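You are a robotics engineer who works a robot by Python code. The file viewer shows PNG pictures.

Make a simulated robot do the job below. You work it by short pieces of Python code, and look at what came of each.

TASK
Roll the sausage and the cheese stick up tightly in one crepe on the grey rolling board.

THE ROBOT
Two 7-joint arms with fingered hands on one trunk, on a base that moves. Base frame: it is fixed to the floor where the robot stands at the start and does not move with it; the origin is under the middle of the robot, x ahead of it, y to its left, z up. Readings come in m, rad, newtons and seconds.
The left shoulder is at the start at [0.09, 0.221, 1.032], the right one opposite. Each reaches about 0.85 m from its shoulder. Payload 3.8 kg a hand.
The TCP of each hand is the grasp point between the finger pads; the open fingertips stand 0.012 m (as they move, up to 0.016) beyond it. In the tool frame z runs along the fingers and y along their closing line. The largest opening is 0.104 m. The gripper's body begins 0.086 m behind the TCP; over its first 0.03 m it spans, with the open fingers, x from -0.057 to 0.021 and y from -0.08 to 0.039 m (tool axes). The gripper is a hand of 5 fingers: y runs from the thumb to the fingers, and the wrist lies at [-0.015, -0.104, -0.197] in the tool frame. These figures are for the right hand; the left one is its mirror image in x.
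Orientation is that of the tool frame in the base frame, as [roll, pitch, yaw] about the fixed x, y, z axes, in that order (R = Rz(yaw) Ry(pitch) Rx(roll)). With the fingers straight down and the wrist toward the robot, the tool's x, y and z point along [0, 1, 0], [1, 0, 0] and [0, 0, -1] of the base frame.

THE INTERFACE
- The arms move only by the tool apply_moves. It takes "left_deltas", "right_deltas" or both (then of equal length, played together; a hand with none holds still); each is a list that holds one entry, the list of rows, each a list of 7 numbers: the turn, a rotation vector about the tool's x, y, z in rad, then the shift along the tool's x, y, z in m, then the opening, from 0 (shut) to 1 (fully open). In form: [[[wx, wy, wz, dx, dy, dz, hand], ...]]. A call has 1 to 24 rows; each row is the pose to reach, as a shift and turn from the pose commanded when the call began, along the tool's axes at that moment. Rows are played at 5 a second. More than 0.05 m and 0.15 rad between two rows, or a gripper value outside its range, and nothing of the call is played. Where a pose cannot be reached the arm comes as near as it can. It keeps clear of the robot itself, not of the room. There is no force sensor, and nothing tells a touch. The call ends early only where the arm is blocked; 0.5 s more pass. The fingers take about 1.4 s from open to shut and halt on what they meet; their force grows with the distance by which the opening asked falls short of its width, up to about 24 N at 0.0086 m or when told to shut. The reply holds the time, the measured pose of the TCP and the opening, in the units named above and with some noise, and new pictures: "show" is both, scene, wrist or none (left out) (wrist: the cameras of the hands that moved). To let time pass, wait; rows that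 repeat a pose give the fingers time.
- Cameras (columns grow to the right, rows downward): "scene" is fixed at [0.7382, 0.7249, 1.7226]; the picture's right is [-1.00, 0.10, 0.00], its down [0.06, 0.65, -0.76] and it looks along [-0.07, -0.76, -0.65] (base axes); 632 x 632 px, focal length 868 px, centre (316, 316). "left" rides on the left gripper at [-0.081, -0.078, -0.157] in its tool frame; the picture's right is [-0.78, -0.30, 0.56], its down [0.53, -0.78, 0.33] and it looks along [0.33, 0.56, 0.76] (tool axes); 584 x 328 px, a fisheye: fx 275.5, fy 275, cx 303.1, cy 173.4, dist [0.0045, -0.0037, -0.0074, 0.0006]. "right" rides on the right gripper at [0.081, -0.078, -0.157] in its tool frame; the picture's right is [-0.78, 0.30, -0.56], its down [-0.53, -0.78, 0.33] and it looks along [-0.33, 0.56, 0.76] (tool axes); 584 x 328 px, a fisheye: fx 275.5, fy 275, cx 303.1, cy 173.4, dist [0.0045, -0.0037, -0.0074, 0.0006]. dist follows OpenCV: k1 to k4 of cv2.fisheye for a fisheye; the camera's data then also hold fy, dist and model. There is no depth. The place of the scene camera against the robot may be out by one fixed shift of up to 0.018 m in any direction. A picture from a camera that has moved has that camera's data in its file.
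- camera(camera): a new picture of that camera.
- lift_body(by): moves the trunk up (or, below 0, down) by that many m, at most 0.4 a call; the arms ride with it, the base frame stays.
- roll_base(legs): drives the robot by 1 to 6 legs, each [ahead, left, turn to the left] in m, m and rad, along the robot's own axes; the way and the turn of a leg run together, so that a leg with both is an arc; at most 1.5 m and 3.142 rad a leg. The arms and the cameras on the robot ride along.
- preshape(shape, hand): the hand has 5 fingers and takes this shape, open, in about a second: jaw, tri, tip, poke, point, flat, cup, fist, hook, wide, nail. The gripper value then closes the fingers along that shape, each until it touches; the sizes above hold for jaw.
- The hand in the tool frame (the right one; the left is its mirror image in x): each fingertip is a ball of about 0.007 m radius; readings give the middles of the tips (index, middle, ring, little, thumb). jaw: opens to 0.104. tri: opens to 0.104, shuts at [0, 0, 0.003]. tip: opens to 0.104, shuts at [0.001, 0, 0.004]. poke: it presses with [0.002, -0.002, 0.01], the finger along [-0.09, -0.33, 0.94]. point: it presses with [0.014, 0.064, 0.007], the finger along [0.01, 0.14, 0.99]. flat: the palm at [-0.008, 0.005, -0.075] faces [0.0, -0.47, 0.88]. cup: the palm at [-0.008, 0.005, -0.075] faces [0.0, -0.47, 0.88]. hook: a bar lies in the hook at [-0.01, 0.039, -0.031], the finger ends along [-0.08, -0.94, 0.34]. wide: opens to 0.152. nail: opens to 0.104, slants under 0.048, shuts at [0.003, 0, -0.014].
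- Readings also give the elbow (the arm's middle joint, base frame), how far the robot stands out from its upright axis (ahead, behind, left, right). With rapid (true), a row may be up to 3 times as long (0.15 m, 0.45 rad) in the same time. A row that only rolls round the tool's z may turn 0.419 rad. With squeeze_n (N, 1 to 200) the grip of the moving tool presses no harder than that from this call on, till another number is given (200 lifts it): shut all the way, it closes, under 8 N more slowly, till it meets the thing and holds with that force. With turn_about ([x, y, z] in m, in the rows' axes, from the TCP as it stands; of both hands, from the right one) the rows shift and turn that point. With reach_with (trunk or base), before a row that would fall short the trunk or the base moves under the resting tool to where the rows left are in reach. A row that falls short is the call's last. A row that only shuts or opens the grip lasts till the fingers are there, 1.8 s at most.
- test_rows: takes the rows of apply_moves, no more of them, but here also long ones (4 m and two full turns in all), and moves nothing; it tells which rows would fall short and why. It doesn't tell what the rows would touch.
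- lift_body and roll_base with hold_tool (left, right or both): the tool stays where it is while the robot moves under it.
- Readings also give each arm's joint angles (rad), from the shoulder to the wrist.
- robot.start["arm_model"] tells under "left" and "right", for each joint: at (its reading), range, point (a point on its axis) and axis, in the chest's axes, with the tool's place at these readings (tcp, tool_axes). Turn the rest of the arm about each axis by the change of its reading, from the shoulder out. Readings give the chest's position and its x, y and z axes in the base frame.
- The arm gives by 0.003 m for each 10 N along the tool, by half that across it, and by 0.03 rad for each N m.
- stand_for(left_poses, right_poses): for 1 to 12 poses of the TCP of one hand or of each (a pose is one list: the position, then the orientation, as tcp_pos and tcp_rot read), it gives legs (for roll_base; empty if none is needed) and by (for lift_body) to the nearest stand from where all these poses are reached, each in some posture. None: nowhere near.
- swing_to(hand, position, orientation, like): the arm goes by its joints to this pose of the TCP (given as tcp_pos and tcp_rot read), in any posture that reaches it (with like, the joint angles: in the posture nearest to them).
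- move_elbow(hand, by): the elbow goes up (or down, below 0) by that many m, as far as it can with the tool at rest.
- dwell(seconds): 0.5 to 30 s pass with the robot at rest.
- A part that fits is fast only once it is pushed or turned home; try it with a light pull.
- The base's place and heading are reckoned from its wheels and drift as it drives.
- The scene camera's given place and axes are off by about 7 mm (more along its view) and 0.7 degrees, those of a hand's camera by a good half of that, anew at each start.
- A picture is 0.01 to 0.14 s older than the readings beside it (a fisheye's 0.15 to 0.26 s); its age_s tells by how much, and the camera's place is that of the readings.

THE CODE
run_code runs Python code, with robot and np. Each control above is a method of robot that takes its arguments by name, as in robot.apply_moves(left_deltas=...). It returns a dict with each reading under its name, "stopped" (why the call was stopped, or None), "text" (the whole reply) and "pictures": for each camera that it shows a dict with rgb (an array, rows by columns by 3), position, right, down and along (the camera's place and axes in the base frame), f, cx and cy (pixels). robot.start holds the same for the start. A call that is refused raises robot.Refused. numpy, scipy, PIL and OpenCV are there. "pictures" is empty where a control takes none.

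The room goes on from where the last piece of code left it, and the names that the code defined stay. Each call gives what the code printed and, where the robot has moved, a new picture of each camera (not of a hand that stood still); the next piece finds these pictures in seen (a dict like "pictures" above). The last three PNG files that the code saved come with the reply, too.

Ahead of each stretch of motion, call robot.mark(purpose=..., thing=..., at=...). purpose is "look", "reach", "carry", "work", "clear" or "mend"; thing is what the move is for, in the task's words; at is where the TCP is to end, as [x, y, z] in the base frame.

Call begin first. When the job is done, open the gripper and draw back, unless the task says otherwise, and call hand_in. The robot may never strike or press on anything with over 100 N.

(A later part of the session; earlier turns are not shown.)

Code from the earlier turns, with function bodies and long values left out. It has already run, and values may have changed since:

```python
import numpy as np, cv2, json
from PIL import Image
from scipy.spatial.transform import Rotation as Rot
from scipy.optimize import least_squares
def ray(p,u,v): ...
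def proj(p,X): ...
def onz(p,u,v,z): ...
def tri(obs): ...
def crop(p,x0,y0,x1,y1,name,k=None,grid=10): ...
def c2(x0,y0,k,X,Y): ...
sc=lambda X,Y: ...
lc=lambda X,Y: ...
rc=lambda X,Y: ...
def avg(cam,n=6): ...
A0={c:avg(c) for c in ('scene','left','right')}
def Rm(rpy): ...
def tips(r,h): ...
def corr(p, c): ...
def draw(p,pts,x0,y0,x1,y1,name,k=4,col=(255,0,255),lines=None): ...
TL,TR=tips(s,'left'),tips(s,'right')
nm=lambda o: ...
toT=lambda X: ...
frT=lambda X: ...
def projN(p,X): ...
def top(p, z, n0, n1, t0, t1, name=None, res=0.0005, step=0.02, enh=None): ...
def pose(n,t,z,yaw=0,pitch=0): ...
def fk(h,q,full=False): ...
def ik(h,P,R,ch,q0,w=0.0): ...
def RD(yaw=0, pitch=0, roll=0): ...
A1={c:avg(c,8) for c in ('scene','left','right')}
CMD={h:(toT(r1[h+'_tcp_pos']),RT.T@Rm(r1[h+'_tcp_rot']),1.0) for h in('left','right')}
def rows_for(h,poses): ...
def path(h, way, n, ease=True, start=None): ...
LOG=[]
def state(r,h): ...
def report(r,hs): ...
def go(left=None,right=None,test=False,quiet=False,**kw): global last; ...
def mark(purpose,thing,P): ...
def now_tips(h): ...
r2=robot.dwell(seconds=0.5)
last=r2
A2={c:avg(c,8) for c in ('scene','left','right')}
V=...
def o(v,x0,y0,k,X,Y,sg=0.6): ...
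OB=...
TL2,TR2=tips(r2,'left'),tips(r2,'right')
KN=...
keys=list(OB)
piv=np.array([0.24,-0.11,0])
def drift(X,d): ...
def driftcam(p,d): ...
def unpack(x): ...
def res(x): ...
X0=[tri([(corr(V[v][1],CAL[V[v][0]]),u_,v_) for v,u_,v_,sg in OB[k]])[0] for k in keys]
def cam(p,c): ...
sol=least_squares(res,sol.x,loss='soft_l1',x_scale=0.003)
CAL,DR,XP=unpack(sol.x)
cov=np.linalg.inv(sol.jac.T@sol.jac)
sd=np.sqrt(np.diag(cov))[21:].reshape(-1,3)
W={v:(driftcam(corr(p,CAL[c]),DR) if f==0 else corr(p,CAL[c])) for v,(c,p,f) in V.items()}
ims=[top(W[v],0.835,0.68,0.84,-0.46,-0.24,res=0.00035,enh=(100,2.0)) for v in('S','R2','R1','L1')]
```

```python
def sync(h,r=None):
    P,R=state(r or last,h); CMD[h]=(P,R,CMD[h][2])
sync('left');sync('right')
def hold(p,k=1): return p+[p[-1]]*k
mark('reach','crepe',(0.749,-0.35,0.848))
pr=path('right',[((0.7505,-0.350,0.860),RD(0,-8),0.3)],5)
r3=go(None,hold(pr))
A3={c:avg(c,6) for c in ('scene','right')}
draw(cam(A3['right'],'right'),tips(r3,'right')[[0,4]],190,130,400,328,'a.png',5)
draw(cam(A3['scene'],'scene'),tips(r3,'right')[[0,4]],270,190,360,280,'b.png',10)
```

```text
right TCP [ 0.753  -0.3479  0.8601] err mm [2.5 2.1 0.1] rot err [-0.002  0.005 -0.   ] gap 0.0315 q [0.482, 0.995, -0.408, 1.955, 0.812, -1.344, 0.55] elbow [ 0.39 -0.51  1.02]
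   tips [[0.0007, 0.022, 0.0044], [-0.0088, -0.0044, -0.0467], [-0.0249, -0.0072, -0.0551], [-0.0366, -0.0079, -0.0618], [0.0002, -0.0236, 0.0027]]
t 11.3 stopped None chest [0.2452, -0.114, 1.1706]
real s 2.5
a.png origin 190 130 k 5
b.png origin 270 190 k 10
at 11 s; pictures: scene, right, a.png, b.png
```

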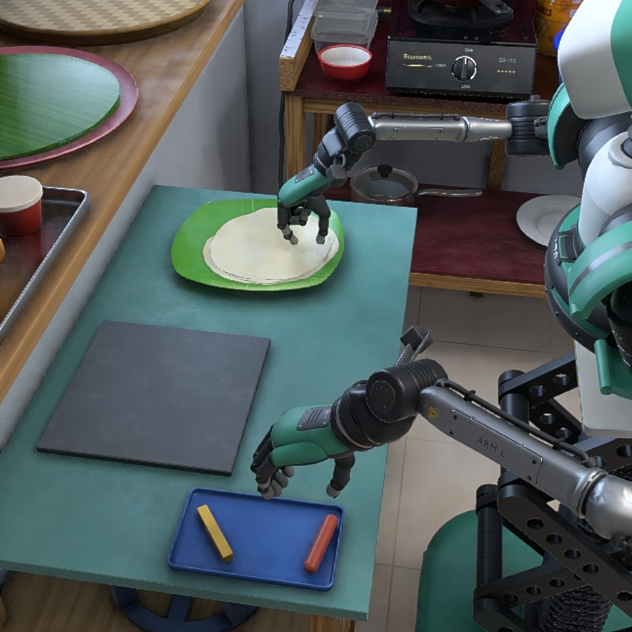

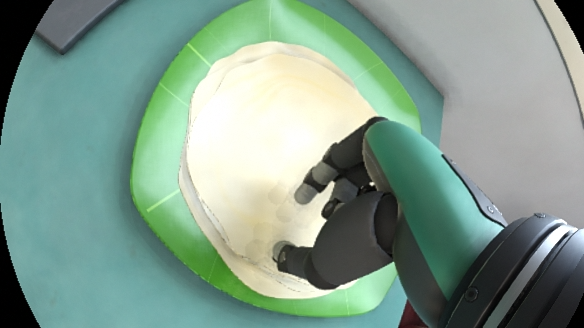

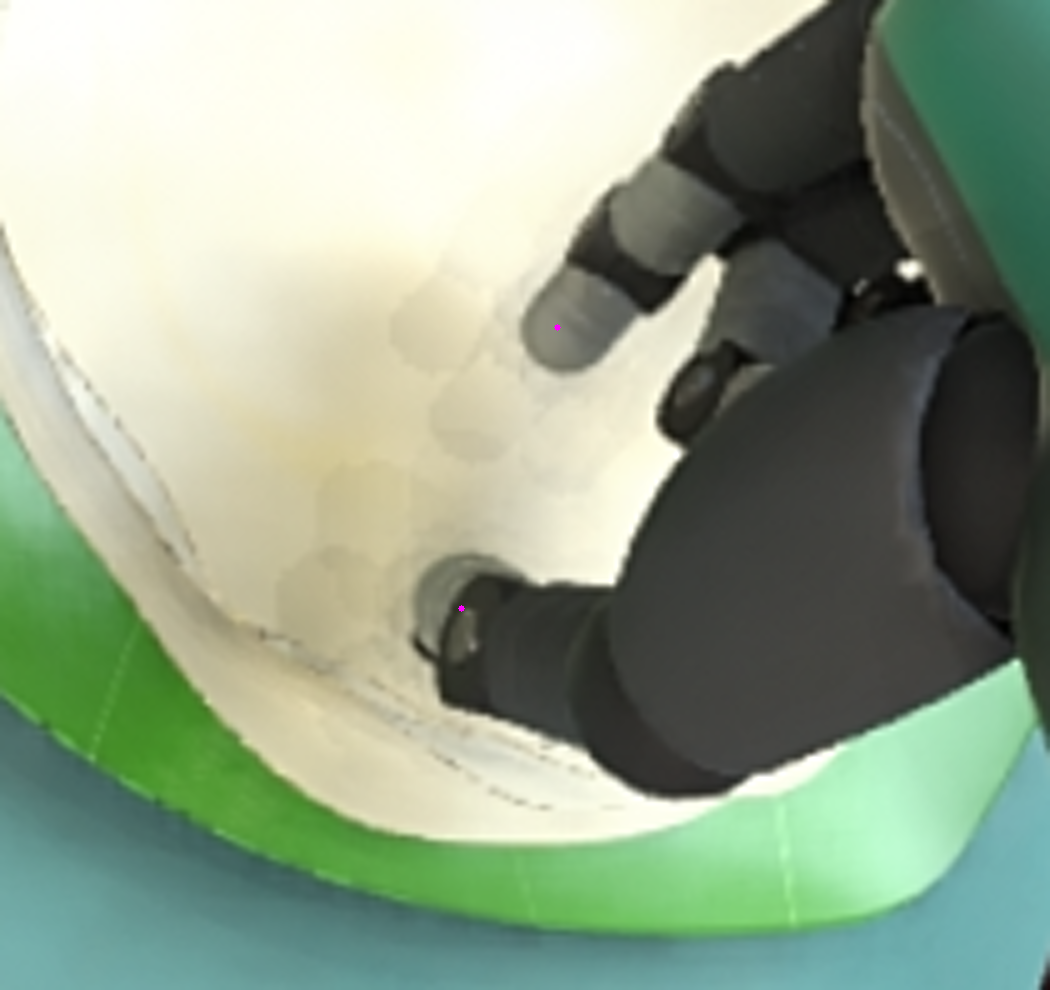

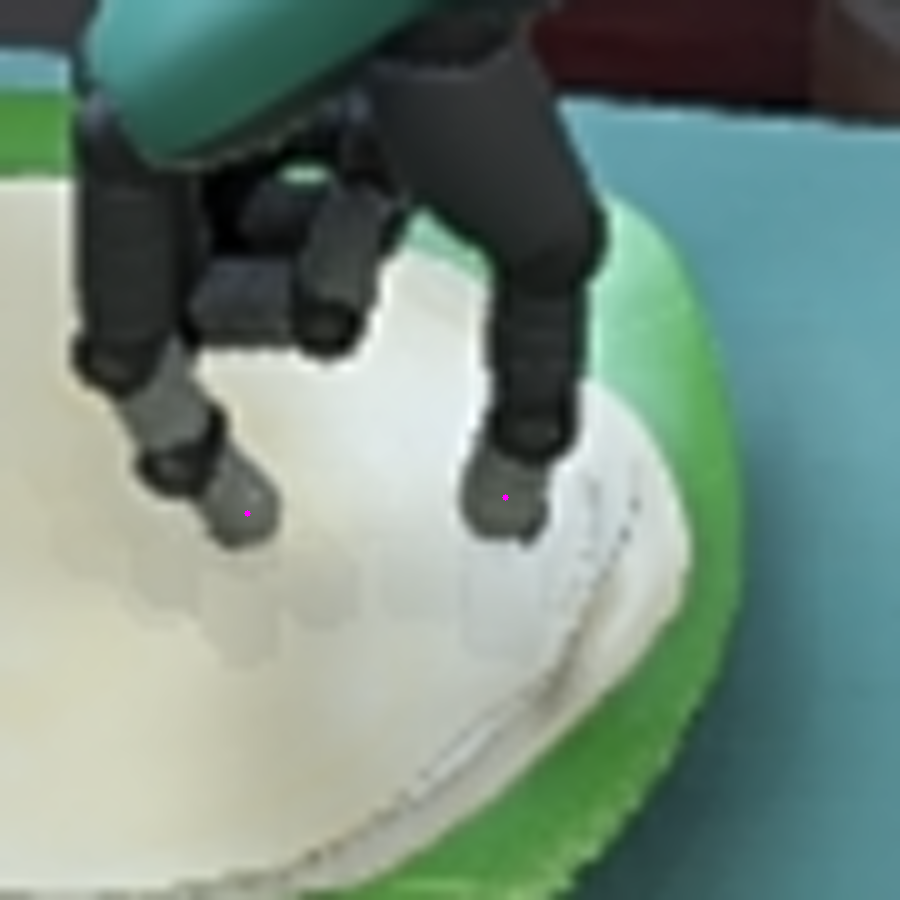

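```python
W['R3']=cam(A3['right'],'right')
def norm(a):
    g=a.astype(np.float32); m=cv2.GaussianBlur(g,(0,0),25)
    return np.clip(128+(g-m)*4,0,255).astype(np.uint8)
ims=[top(W[v],0.84,0.685,0.80,-0.42,-0.26,res=0.00025,step=0.01,enh=(110,1.9)) for v in('R0','R1','R2','R3')]
Image.fromarray(np.vstack([np.hstack(ims[:2]),np.hstack(ims[2:])])).save('a.png')
import matplotlib
```

```text
Traceback (most recent call last):
  File "code23", line 8, in <module>
    import matplotlib
ModuleNotFoundError: No module named 'matplotlib'
at 11 s; pictures: a.png
```

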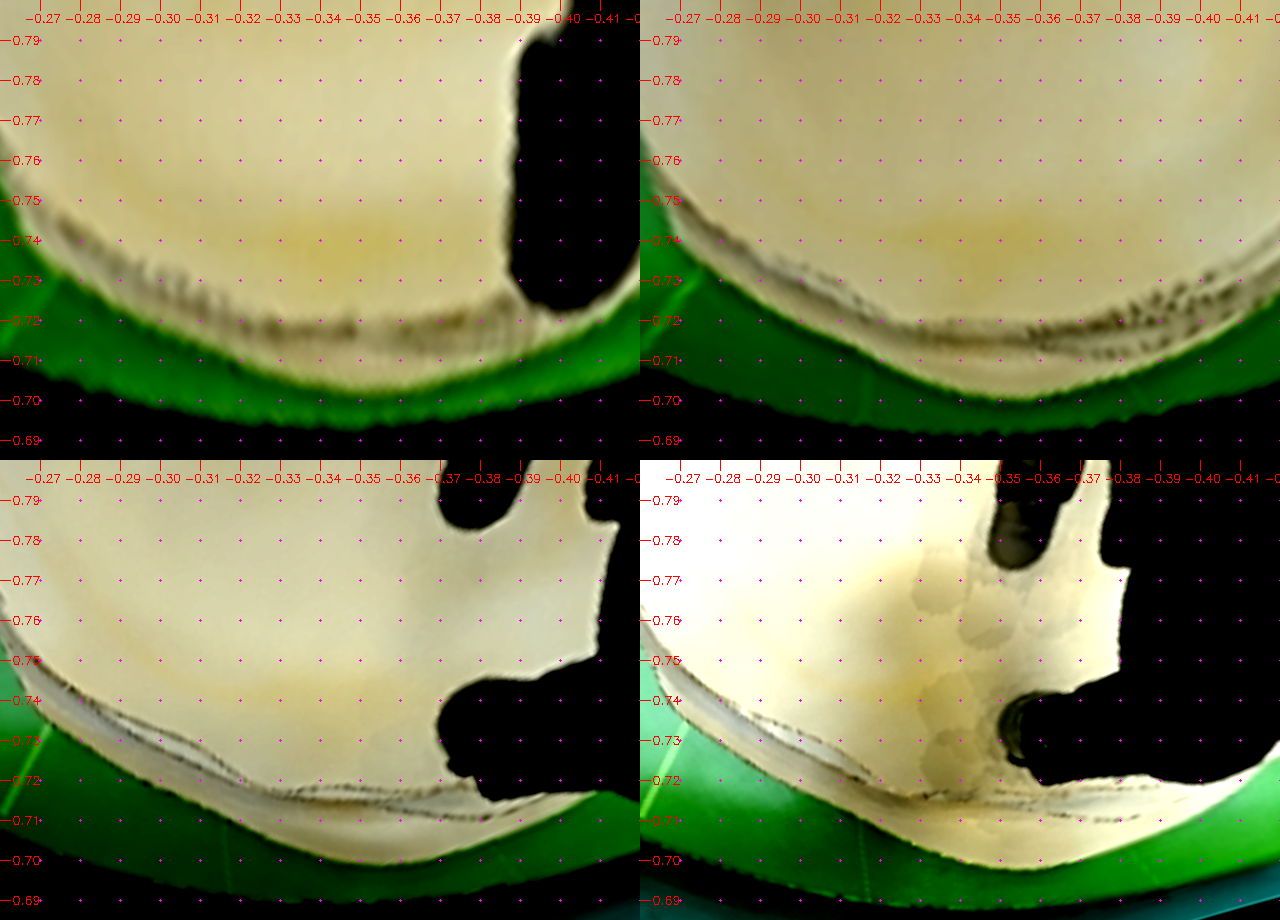

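```python
def shift(h,d,n=2,g=None,R=None,k=0,**kw):
    P,R0,g0=CMD[h]; p=path(h,[(P+np.array(d,float),R0 if R is None else R,g0)],n,ease=n>3)
    if g is not None: p=[(a,b,g) for a,b,_ in p]
    p=hold(p,k) if k else p
    return go(**{h:p},**kw)
def brief(r,h,ix=(0,4)):
    P,R=state(r,h); T=np.array(r[h+'_fingertips']); print('t',r['t'],'cmd z %.4f'%CMD[h][0][2],'P',P,'err',np.round((P-CMD[h][0])*1000,1),'gap',r[h+'_finger_gap'],[list(map(float,np.round(T[i]*1000,1))) for i in ix])
base=np.array(r3['right_fingertips'])
r=shift('right',(-0.002,0,-0.008),3,quiet=True); brief(r,'right')
for i in range(4):
    dT=np.abs(np.array(r['right_fingertips'])-base)[[0,4]].max()
    if dT>0.0011: break
    r=shift('right',(0,0,-0.0015),1,quiet=True); brief(r,'right')
A={c:avg(c,4) for c in ('scene','right')}
draw(cam(A['right'],'right'),tips(r,'right')[[0,4]],190,130,400,328,'a.png',5)
draw(cam(A['scene'],'scene'),tips(r,'right')[[0,4]],270,190,360,280,'b.png',10)
```

```text
t 12.2 cmd z 0.8520 P [ 0.7504 -0.3483  0.8522] err [1.9 1.7 0.2] gap 0.0315 [[0.7, 22.0, 4.4], [0.2, -23.6, 2.7]]
t 12.6 cmd z 0.8505 P [ 0.7506 -0.3509  0.8494] err [ 2.1 -0.9 -1.1] gap 0.0315 [[0.7, 22.0, 4.4], [0.2, -23.6, 2.7]]
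t 13.1 cmd z 0.8490 P [ 0.7501 -0.3493  0.8488] err [ 1.6  0.7 -0.2] gap 0.0315 [[0.7, 22.0, 4.4], [0.2, -23.6, 2.7]]
t 13.5 cmd z 0.8475 P [ 0.7506 -0.3495  0.8474] err [ 2.1  0.5 -0.1] gap 0.0316 [[0.7, 22.0, 4.4], [0.4, -23.4, 2.2]]
t 14.1 cmd z 0.8460 P [ 0.7506 -0.3495  0.8469] err [2.1 0.5 0.9] gap 0.0319 [[0.7, 22.0, 4.4], [0.4, -23.4, 2.2]]
a.png origin 190 130 k 5
b.png origin 270 190 k 10
at 14 s; pictures: scene, right, a.png, b.png
```

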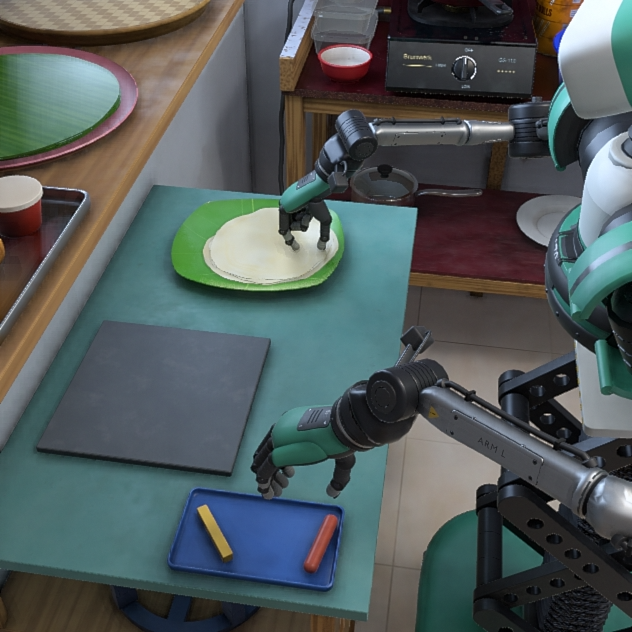

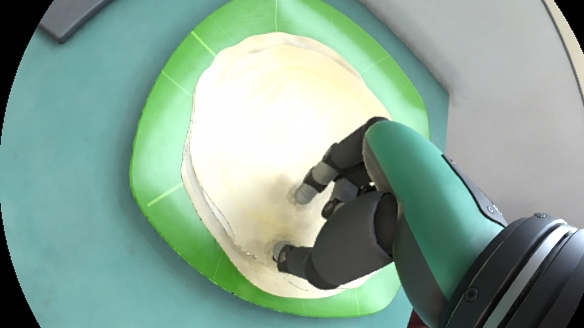

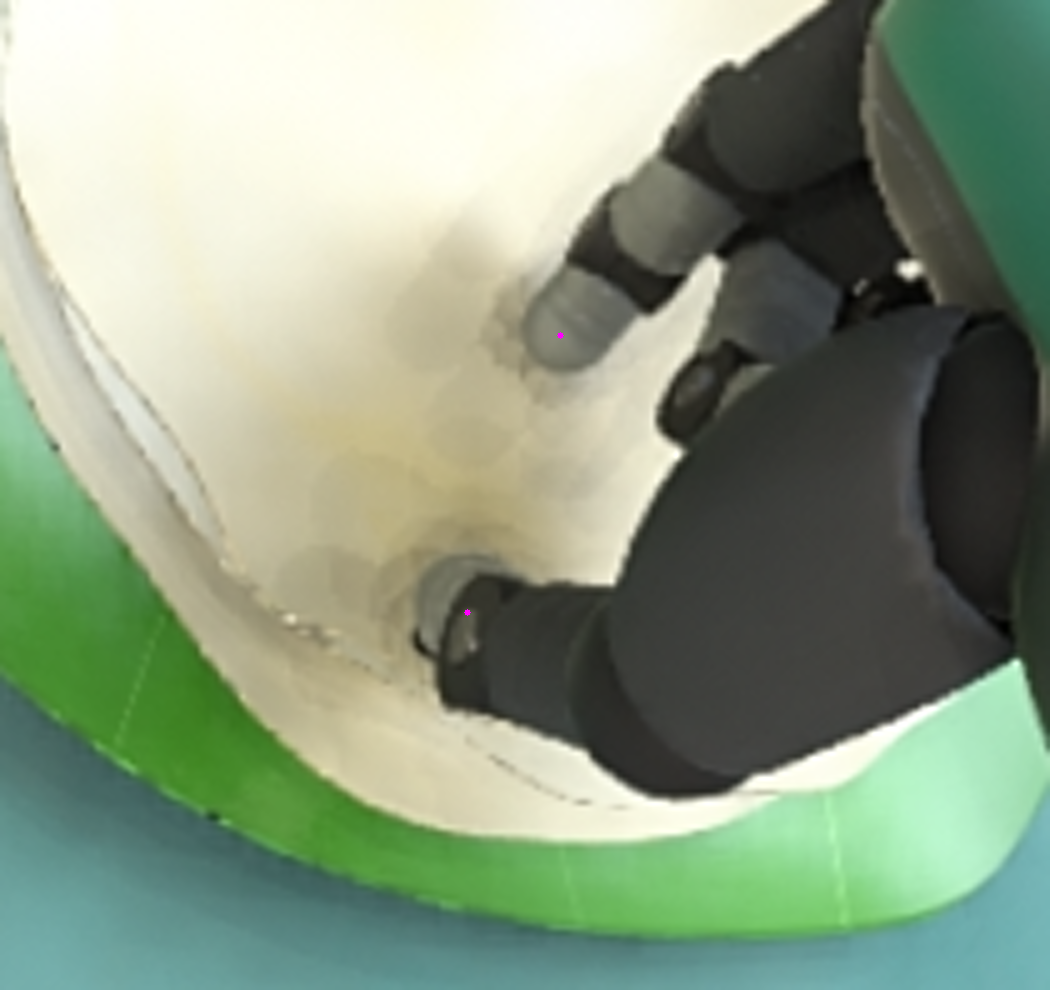

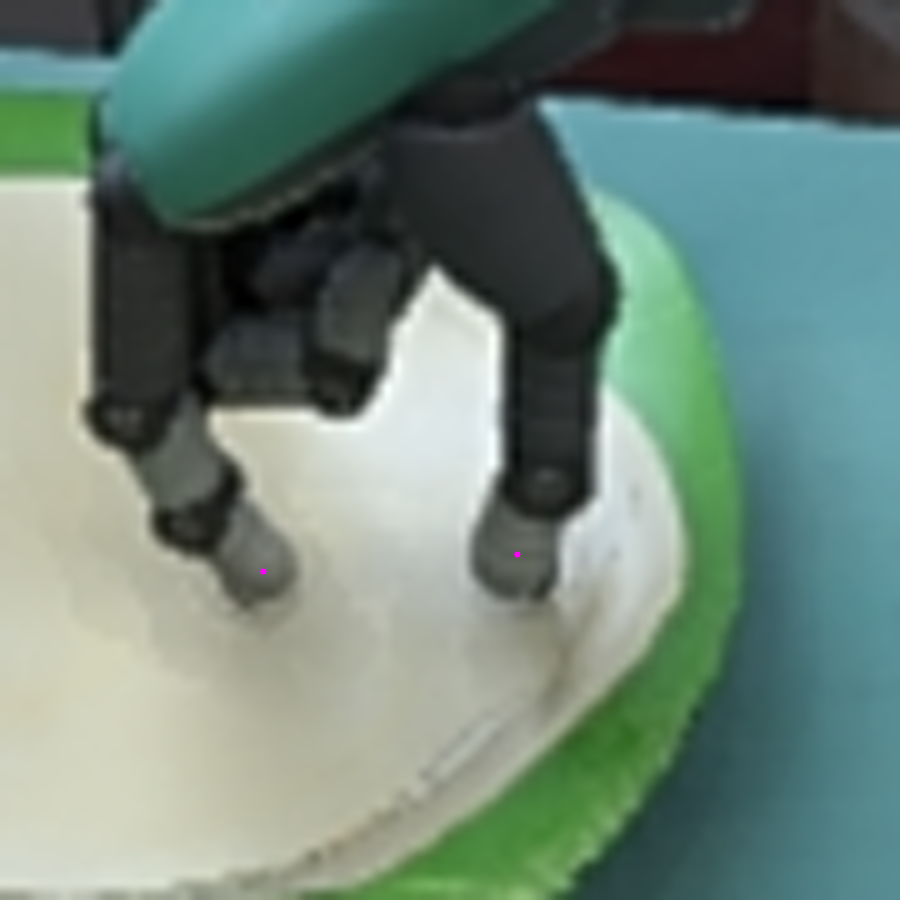

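```python
r4=r; A4=A
W['R4']=cam(A4['right'],'right')
ims=[top(W[v],0.841,0.685,0.80,-0.42,-0.26,res=0.00025,step=0.01,enh=(110,1.7)) for v in('R3','R4')]
Image.fromarray(np.hstack(ims)).save('a.png')
d=np.clip(128+4*(A4['scene']['rgb'].astype(float)-A3['scene']['rgb']),0,255).astype(np.uint8)
crop(d,165,185,355,300,'b.png',6)
for q in LOG[-5:]: print(q['right_tcp_rot'],q['right_joint angles'],q['right_fingertips'][0],q['right_fingertips'][4])
```

```text
b.png origin 165 185 k 6
[-2.997, 0.002, 1.323] [0.461, 0.998, -0.408, 1.957, 0.801, -1.323, 0.553] [0.0007, 0.022, 0.0044] [0.0002, -0.0236, 0.0027]
[-2.999, 0.002, 1.323] [0.459, 0.998, -0.41, 1.955, 0.799, -1.319, 0.553] [0.0007, 0.022, 0.0044] [0.0002, -0.0236, 0.0027]
[-2.999, 0.002, 1.323] [0.457, 0.997, -0.412, 1.951, 0.796, -1.316, 0.553] [0.0007, 0.022, 0.0044] [0.0002, -0.0236, 0.0027]
[-2.999, 0.002, 1.323] [0.454, 0.997, -0.41, 1.953, 0.796, -1.314, 0.553] [0.0007, 0.022, 0.0044] [0.0004, -0.0234, 0.0022]
[-2.997, 0.002, 1.323] [0.456, 0.995, -0.412, 1.95, 0.796, -1.314, 0.553] [0.0007, 0.022, 0.0044] [0.0004, -0.0234, 0.0022]
at 14 s; pictures: a.png, b.png
```

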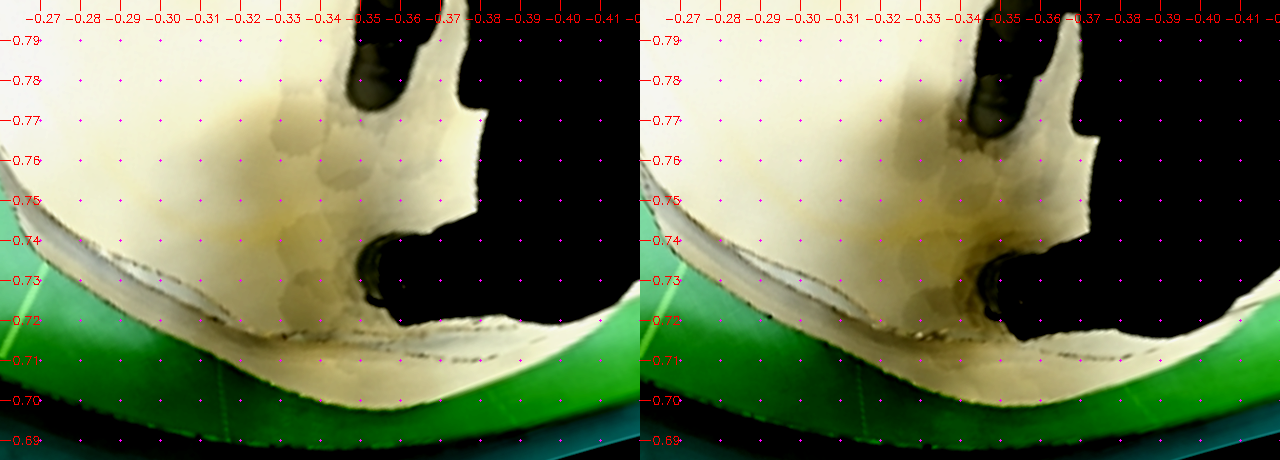

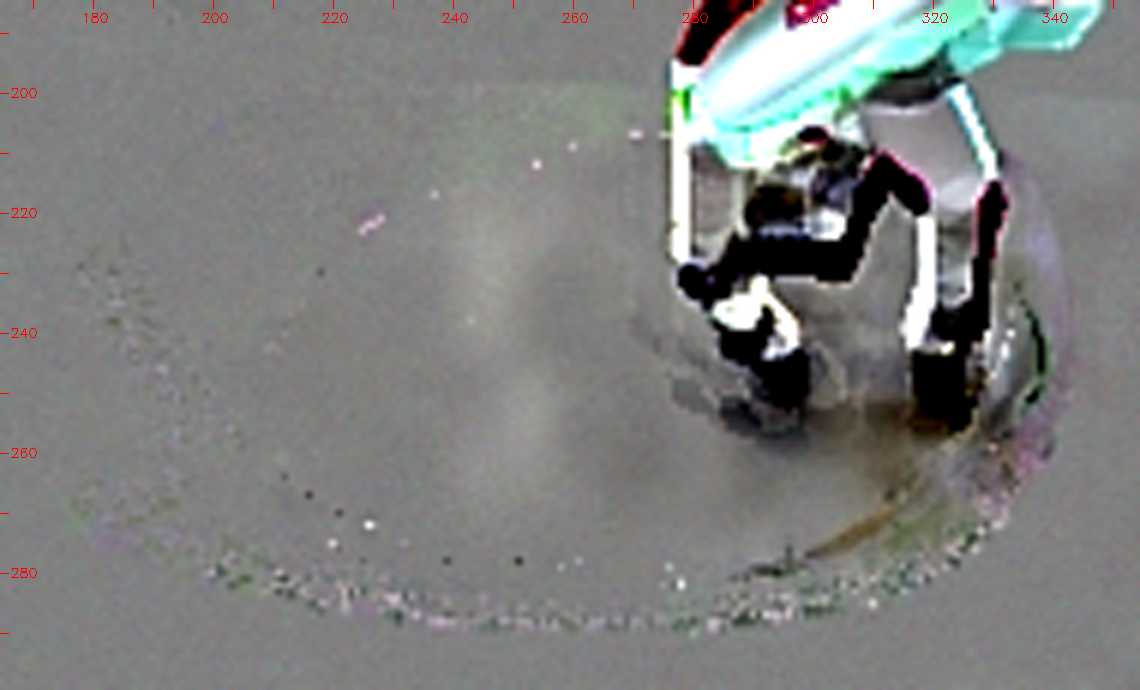

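```python
mark('reach','crepe',(0.749,-0.35,0.846))
r=shift('right',(0,0,0.0),1,R=RD(0,-10.3),k=1,quiet=True); brief(r,'right')
def look(r,h='right',box=(190,130,400,328),sbox=(270,190,360,280),k=5,ks=10,n=4,ix=(0,4)):
    A={c:avg(c,n) for c in ('scene',h)}
    pts=tips(r,h)[list(ix)] if ix else []
    draw(cam(A[h],h),pts,*box,'a.png',k)
    draw(cam(A['scene'],'scene'),pts,*sbox,'b.png',ks)
    return A
A5=look(r)
```

```text
t 14.8 cmd z 0.8460 P [ 0.7518 -0.3494  0.8474] err [3.3 0.6 1.4] gap 0.0308 [[0.7, 22.0, 4.4], [0.4, -23.4, 2.2]]
a.png origin 190 130 k 5
b.png origin 270 190 k 10
at 15 s; pictures: scene, a.png, b.png
```

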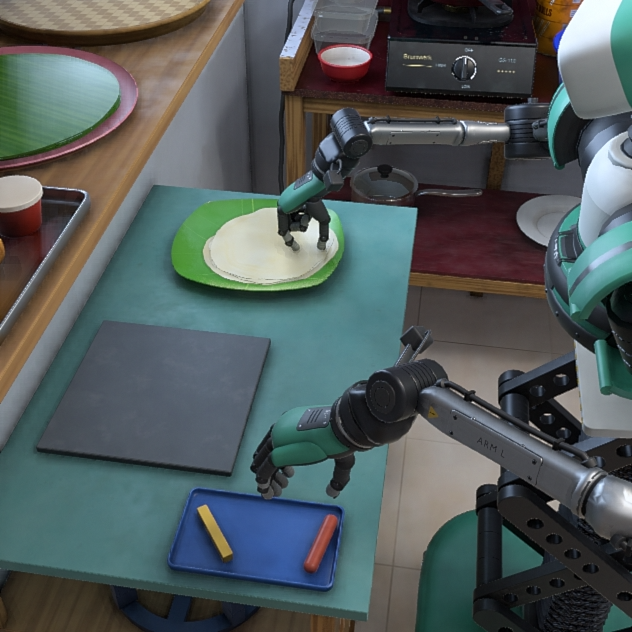

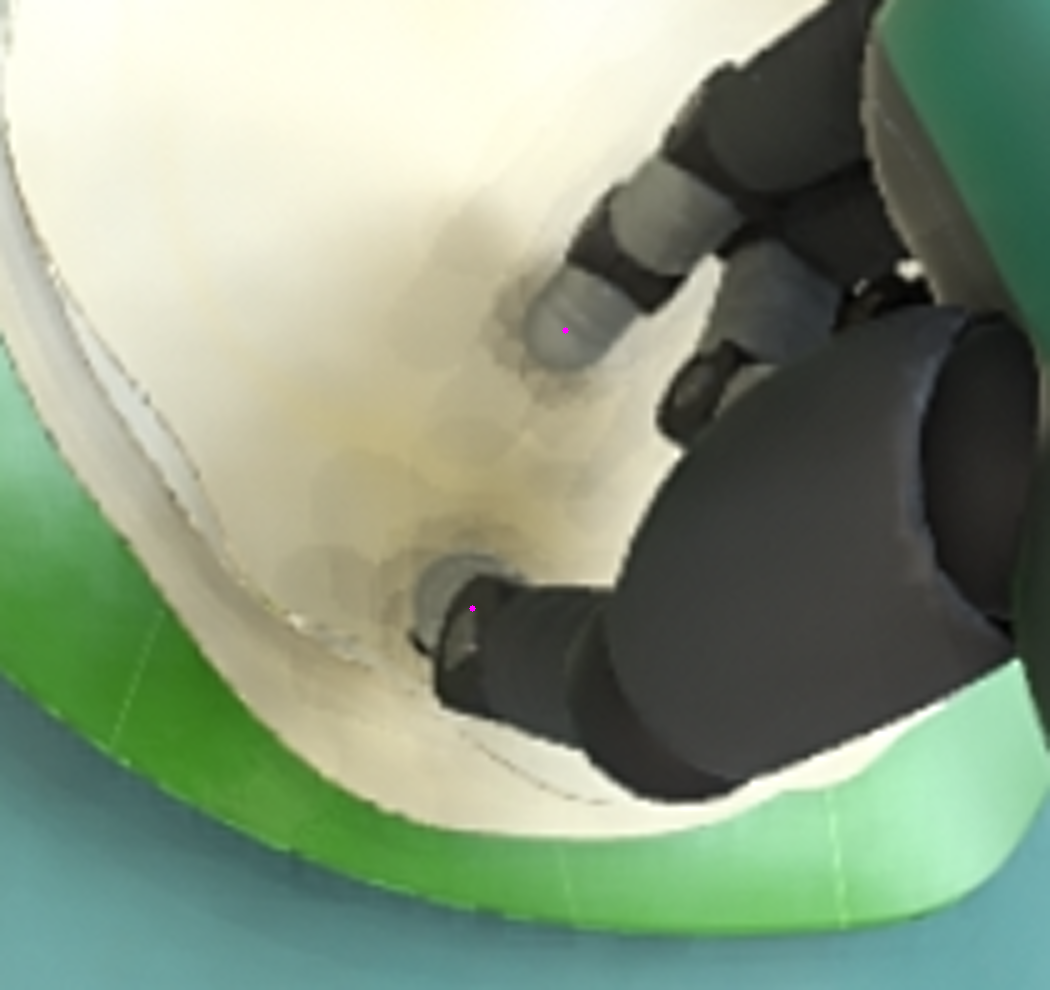

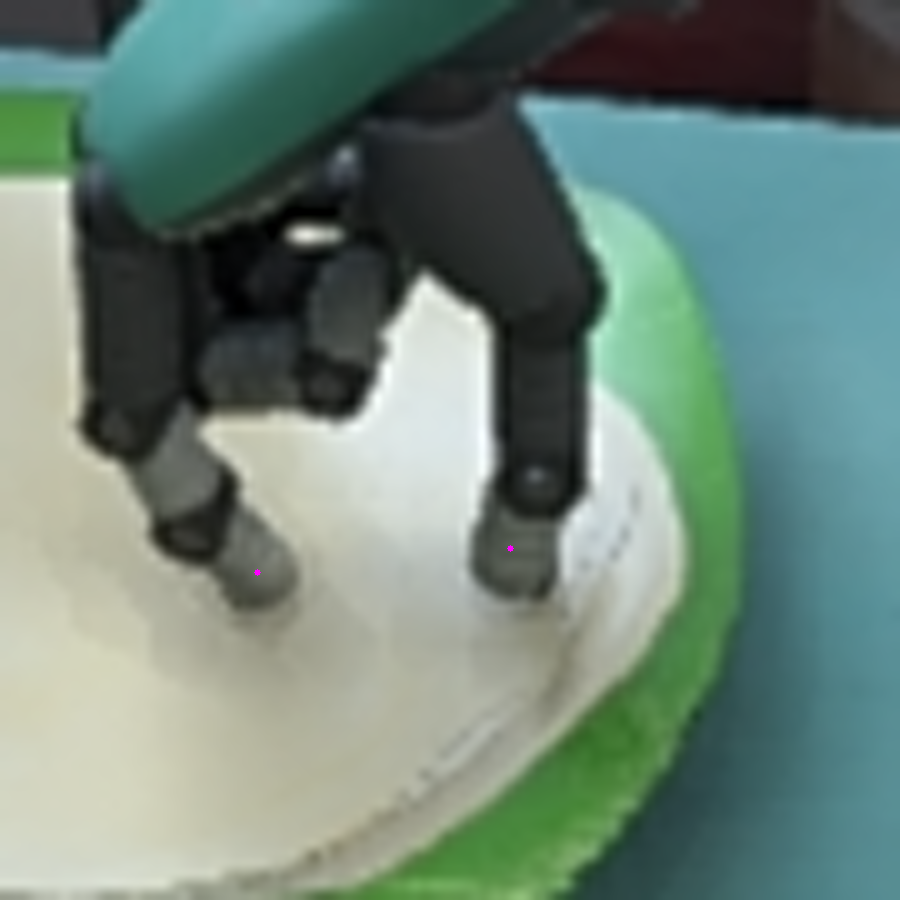

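```python
mark('reach','crepe',(0.749,-0.35,0.846))
P,R,g=CMD['right']
r=go(None,[(P,R,0.26),(P,R,0.22),(P,R,0.18),(P,R,0.18)],quiet=True,squeeze_n=8); brief(r,'right')
A6=look(r,box=(150,100,400,328),sbox=(195,190,360,295),k=4,ks=7)
```

```text
t 16.7 cmd z 0.8460 P [ 0.7508 -0.35    0.8461] err [ 2.3 -0.   0.1] gap 0.0154 [[0.1, 15.3, 3.6], [-0.4, -15.5, 3.7]]
a.png origin 150 100 k 4
b.png origin 195 190 k 7
at 17 s; pictures: scene, right, a.png, b.png
```

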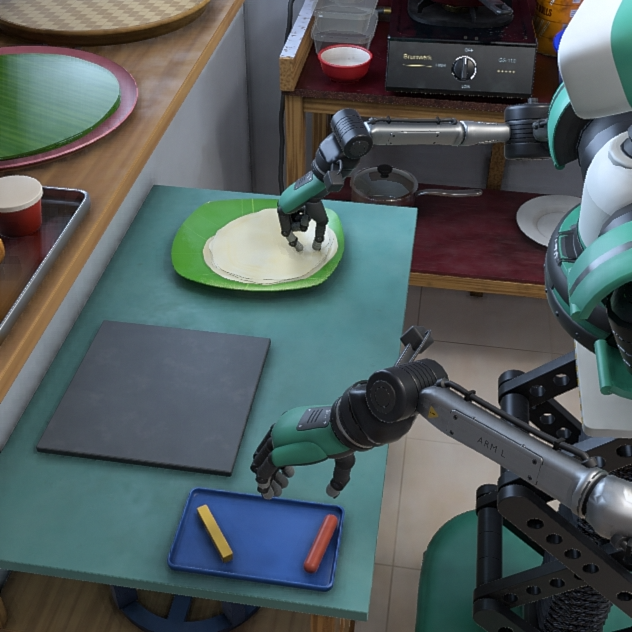

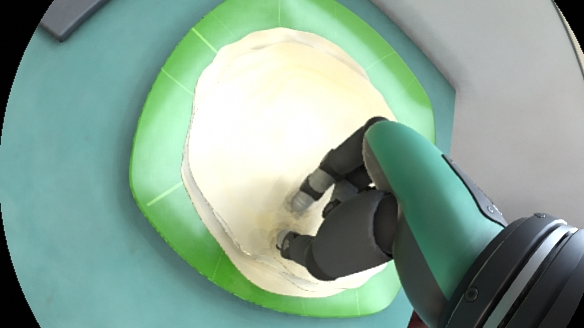

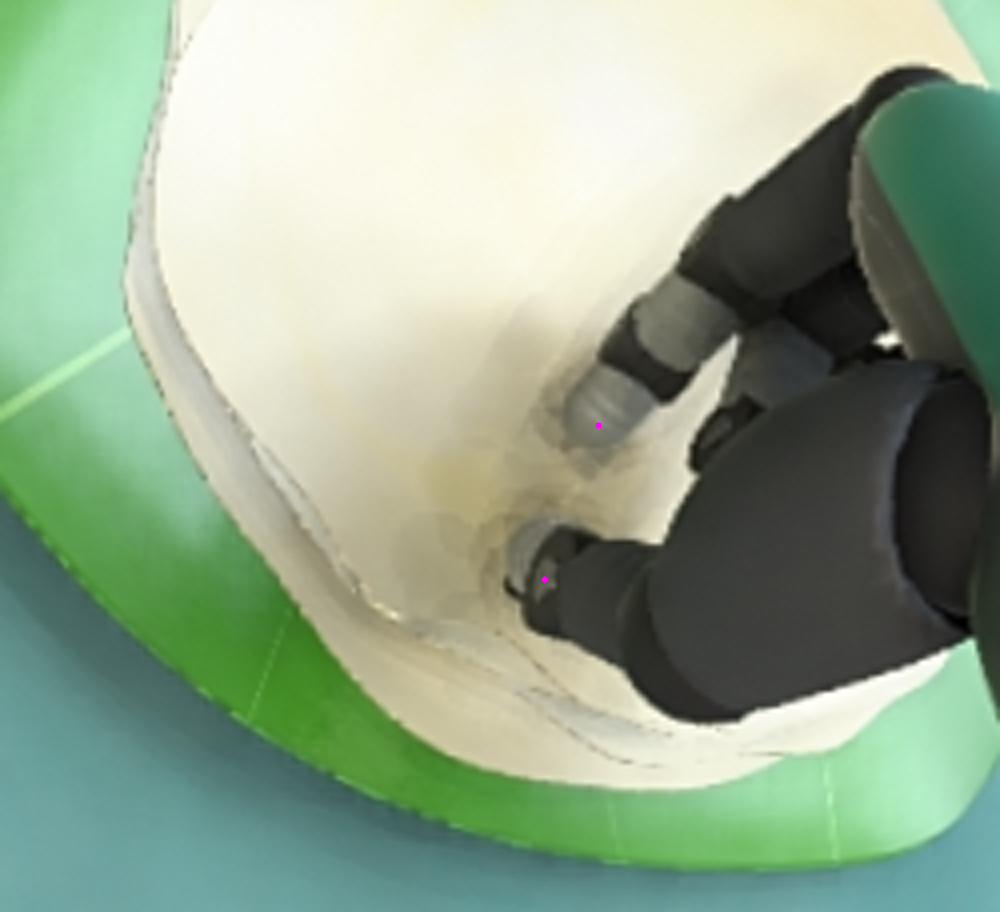

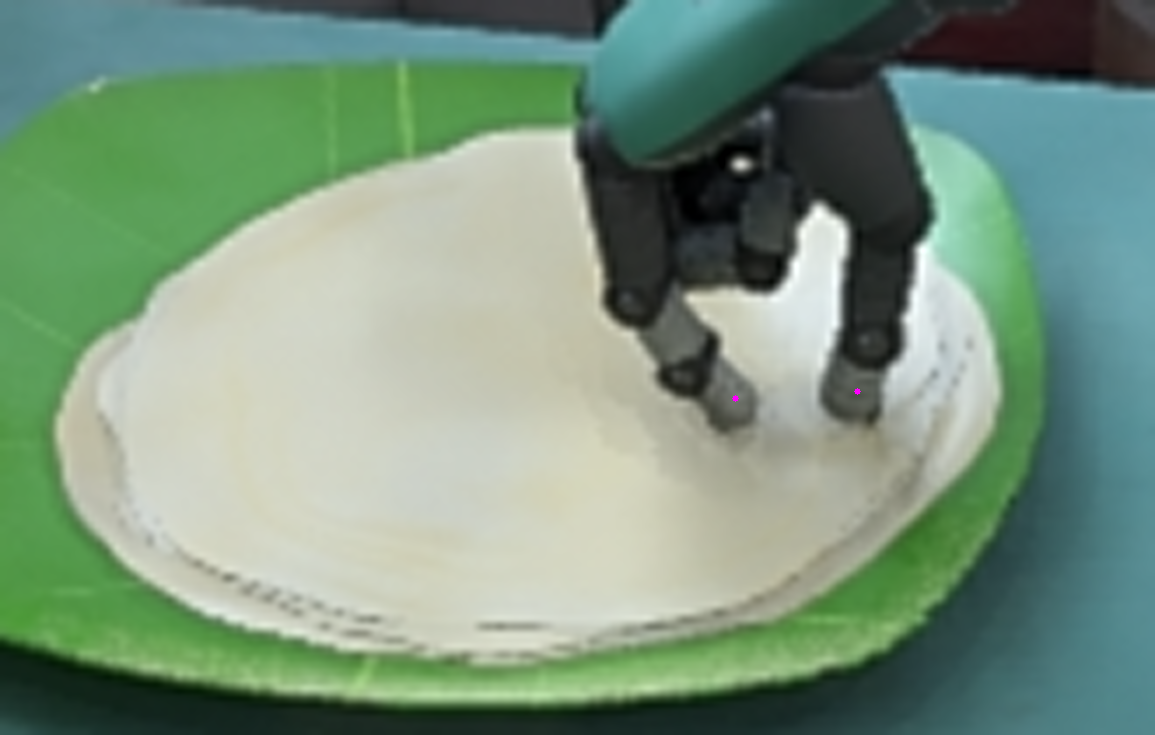

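```python
r6=r
ims=[top(cam(a['right'],'right'),0.841,0.685,0.95,-0.44,-0.22,res=0.00035,step=0.01,enh=(110,1.7)) for a in(A5,A6)]
Image.fromarray(np.hstack(ims)).save('a.png')
ims=[top(cam(a['scene'],'scene'),0.838,0.685,0.95,-0.48,-0.22,res=0.0004,step=0.01,enh=(110,1.9)) for a in(A5,A6)]
Image.fromarray(np.hstack(ims)).save('b.png')
crop(np.clip((A6['right']['rgb'].astype(float)-130)*2,0,255).astype(np.uint8),225,175,345,300,'c.png',8)
```

```text
c.png origin 225 175 k 8
at 17 s; pictures: a.png, b.png, c.png
```

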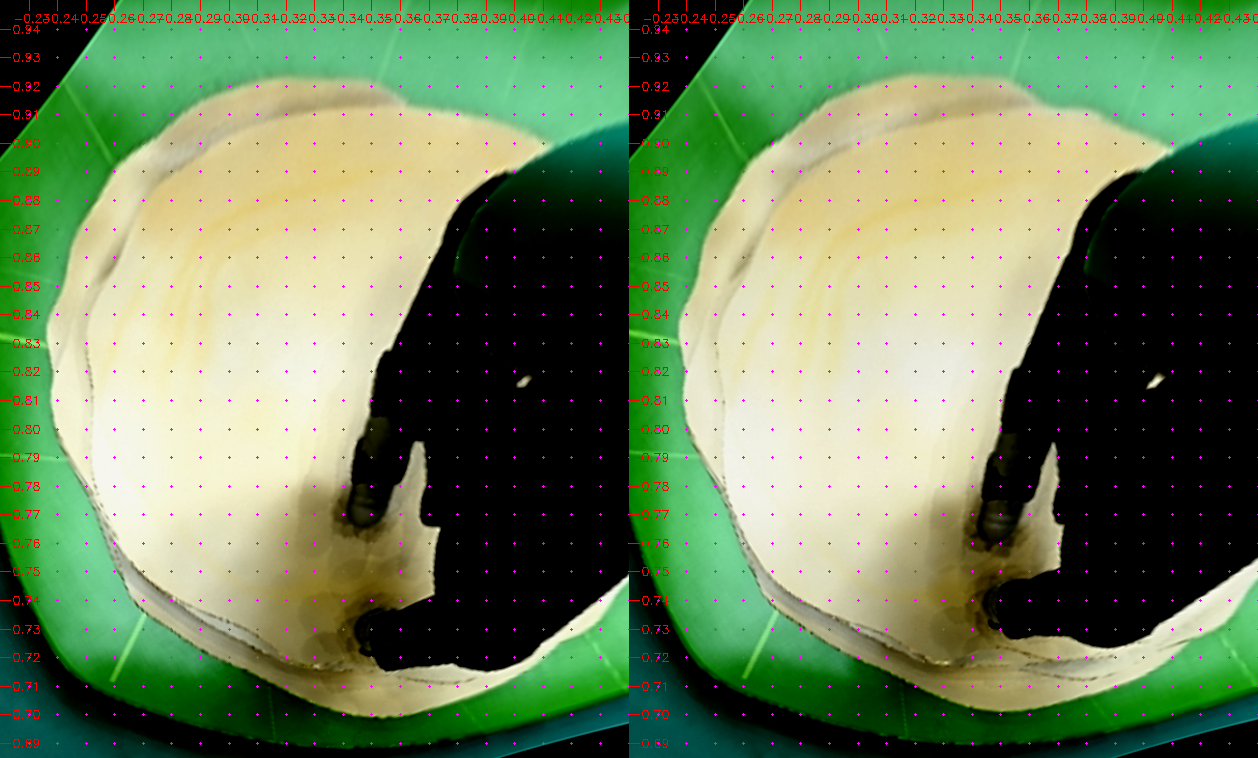

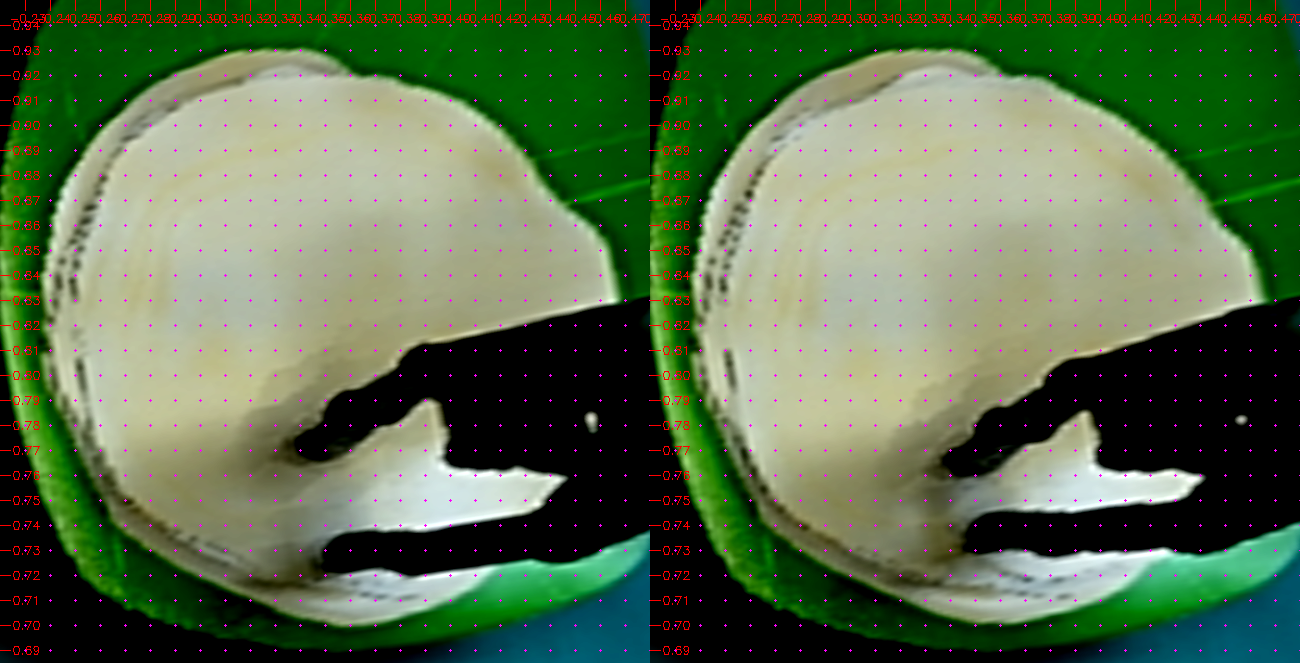

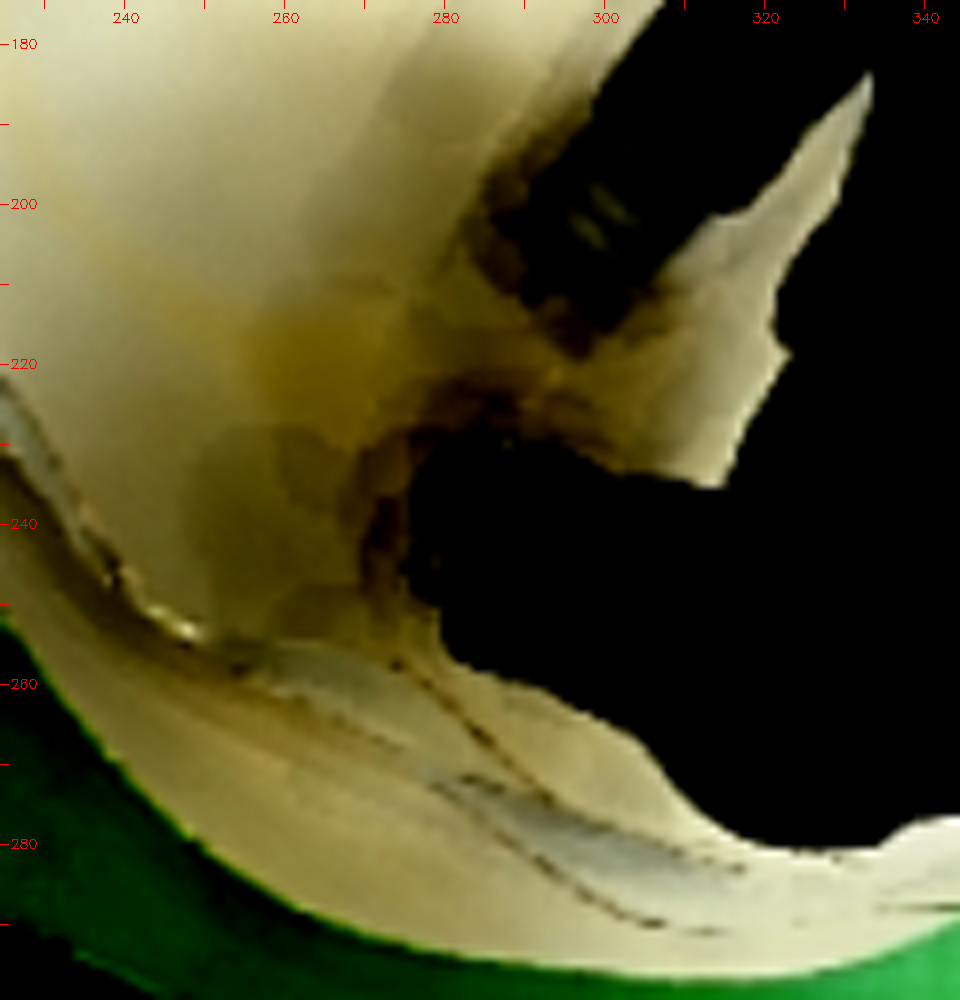

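```python
P,R,g=CMD['right']
P2=P+[0,0,-0.0005]
r=go(None,[(P,R,0.14),(P2,R,0.10),(P2,R,0.06),(P2,R,0.0),(P2,R,0.0),(P2,R,0.0)],quiet=True,squeeze_n=8); brief(r,'right')
A7=look(r,box=(200,150,370,310),sbox=(260,200,350,290),k=6,ks=10,ix=None)
```

```text
t 19.4 cmd z 0.8455 P [ 0.7506 -0.3496  0.8458] err [2.1 0.4 0.3] gap 0.0 [[1.7, 4.0, 3.5], [-1.9, -5.7, 3.7]]
a.png origin 200 150 k 6
b.png origin 260 200 k 10
at 23 s; pictures: scene, right, a.png, b.png
```

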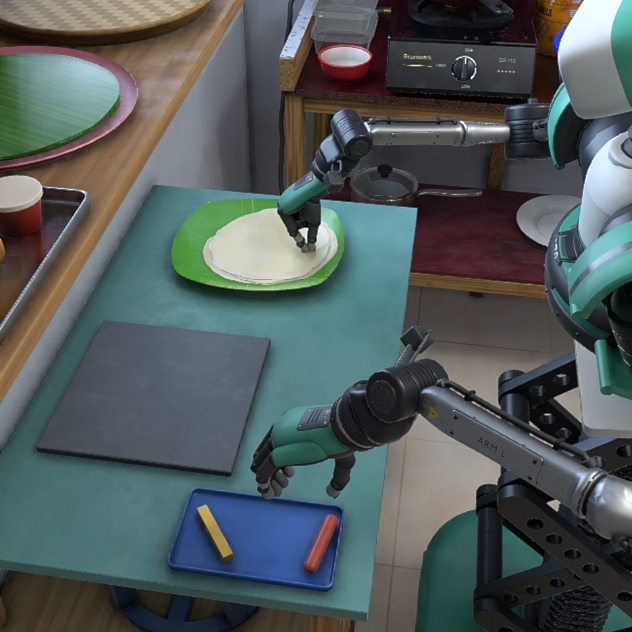

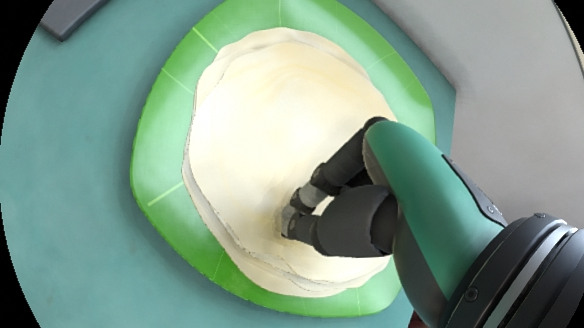

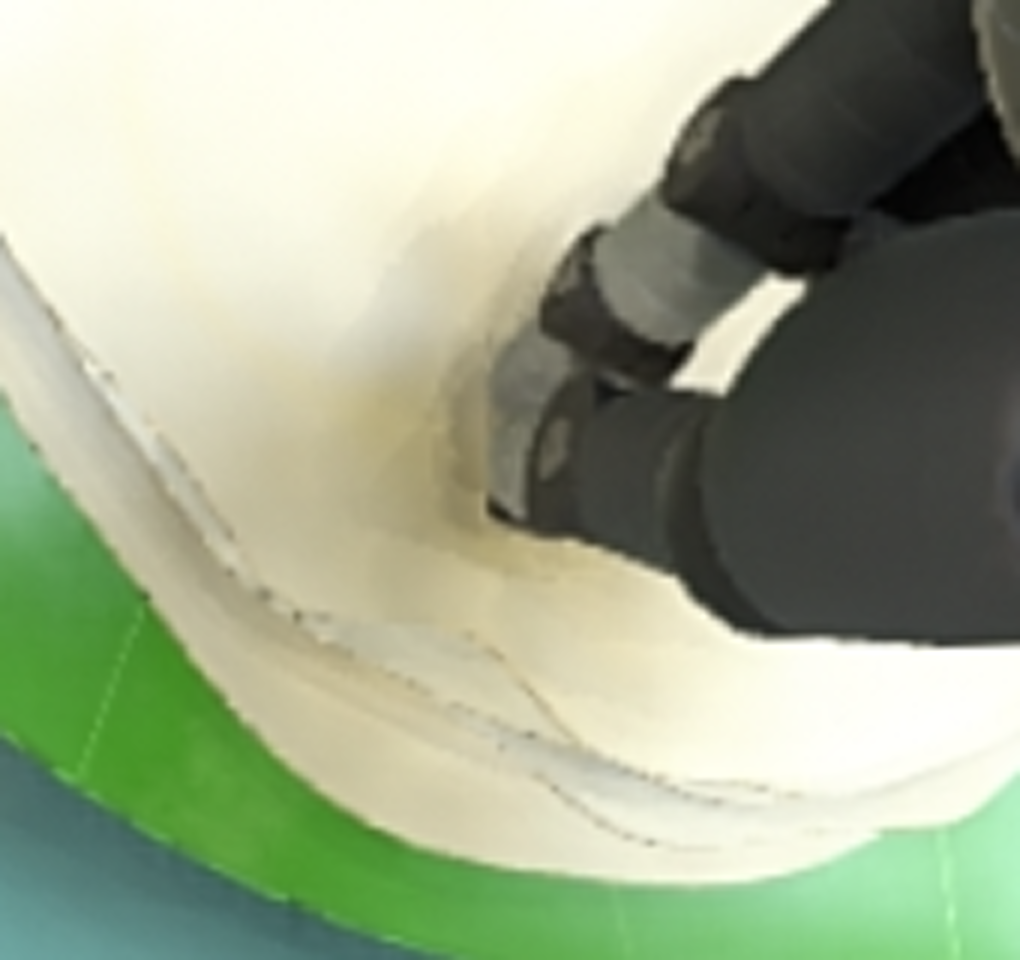

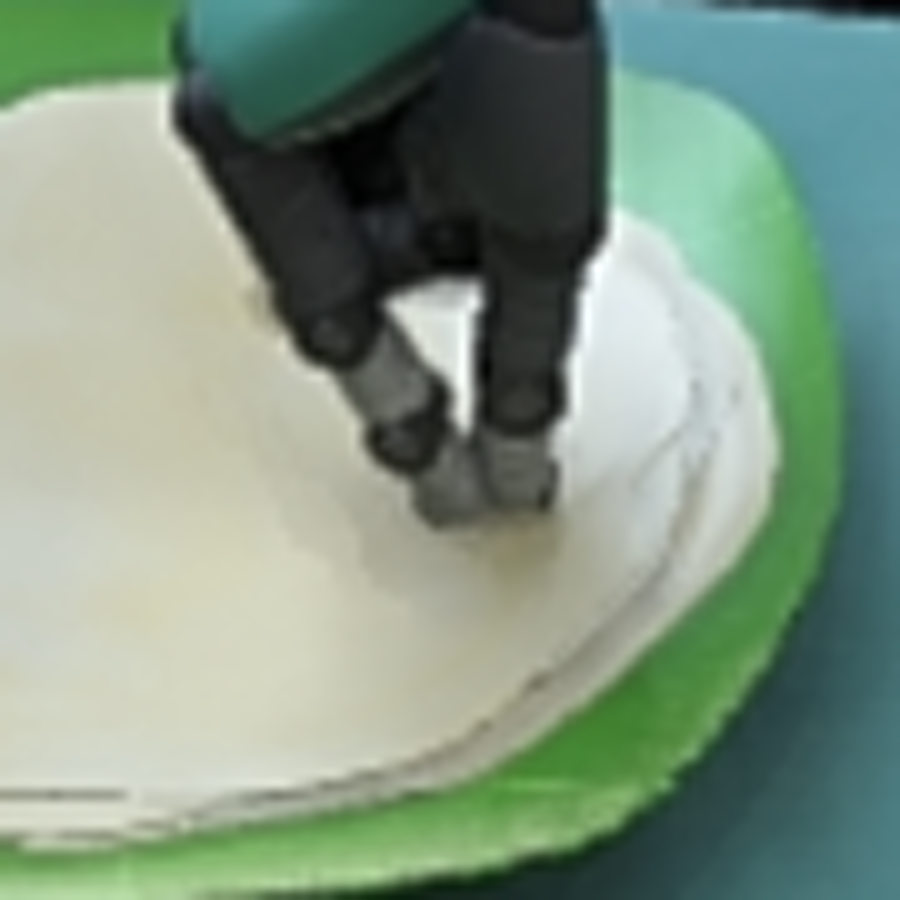

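```python
mark('carry','crepe',(0.76,-0.35,0.866))
r=shift('right',(0.004,0,0.02),4,k=1,quiet=True); brief(r,'right')
A8=look(r,box=(170,130,390,328),sbox=(240,190,355,295),k=5,ks=9,ix=None)
```

```text
t 25.4 cmd z 0.8655 P [ 0.7549 -0.3509  0.8655] err [ 2.4 -0.9 -0. ] gap 0.0 [[1.2, 4.8, 3.8], [-0.8, -4.3, 2.9]]
a.png origin 170 130 k 5
b.png origin 240 190 k 9
at 28 s; pictures: scene, right, a.png, b.png
```

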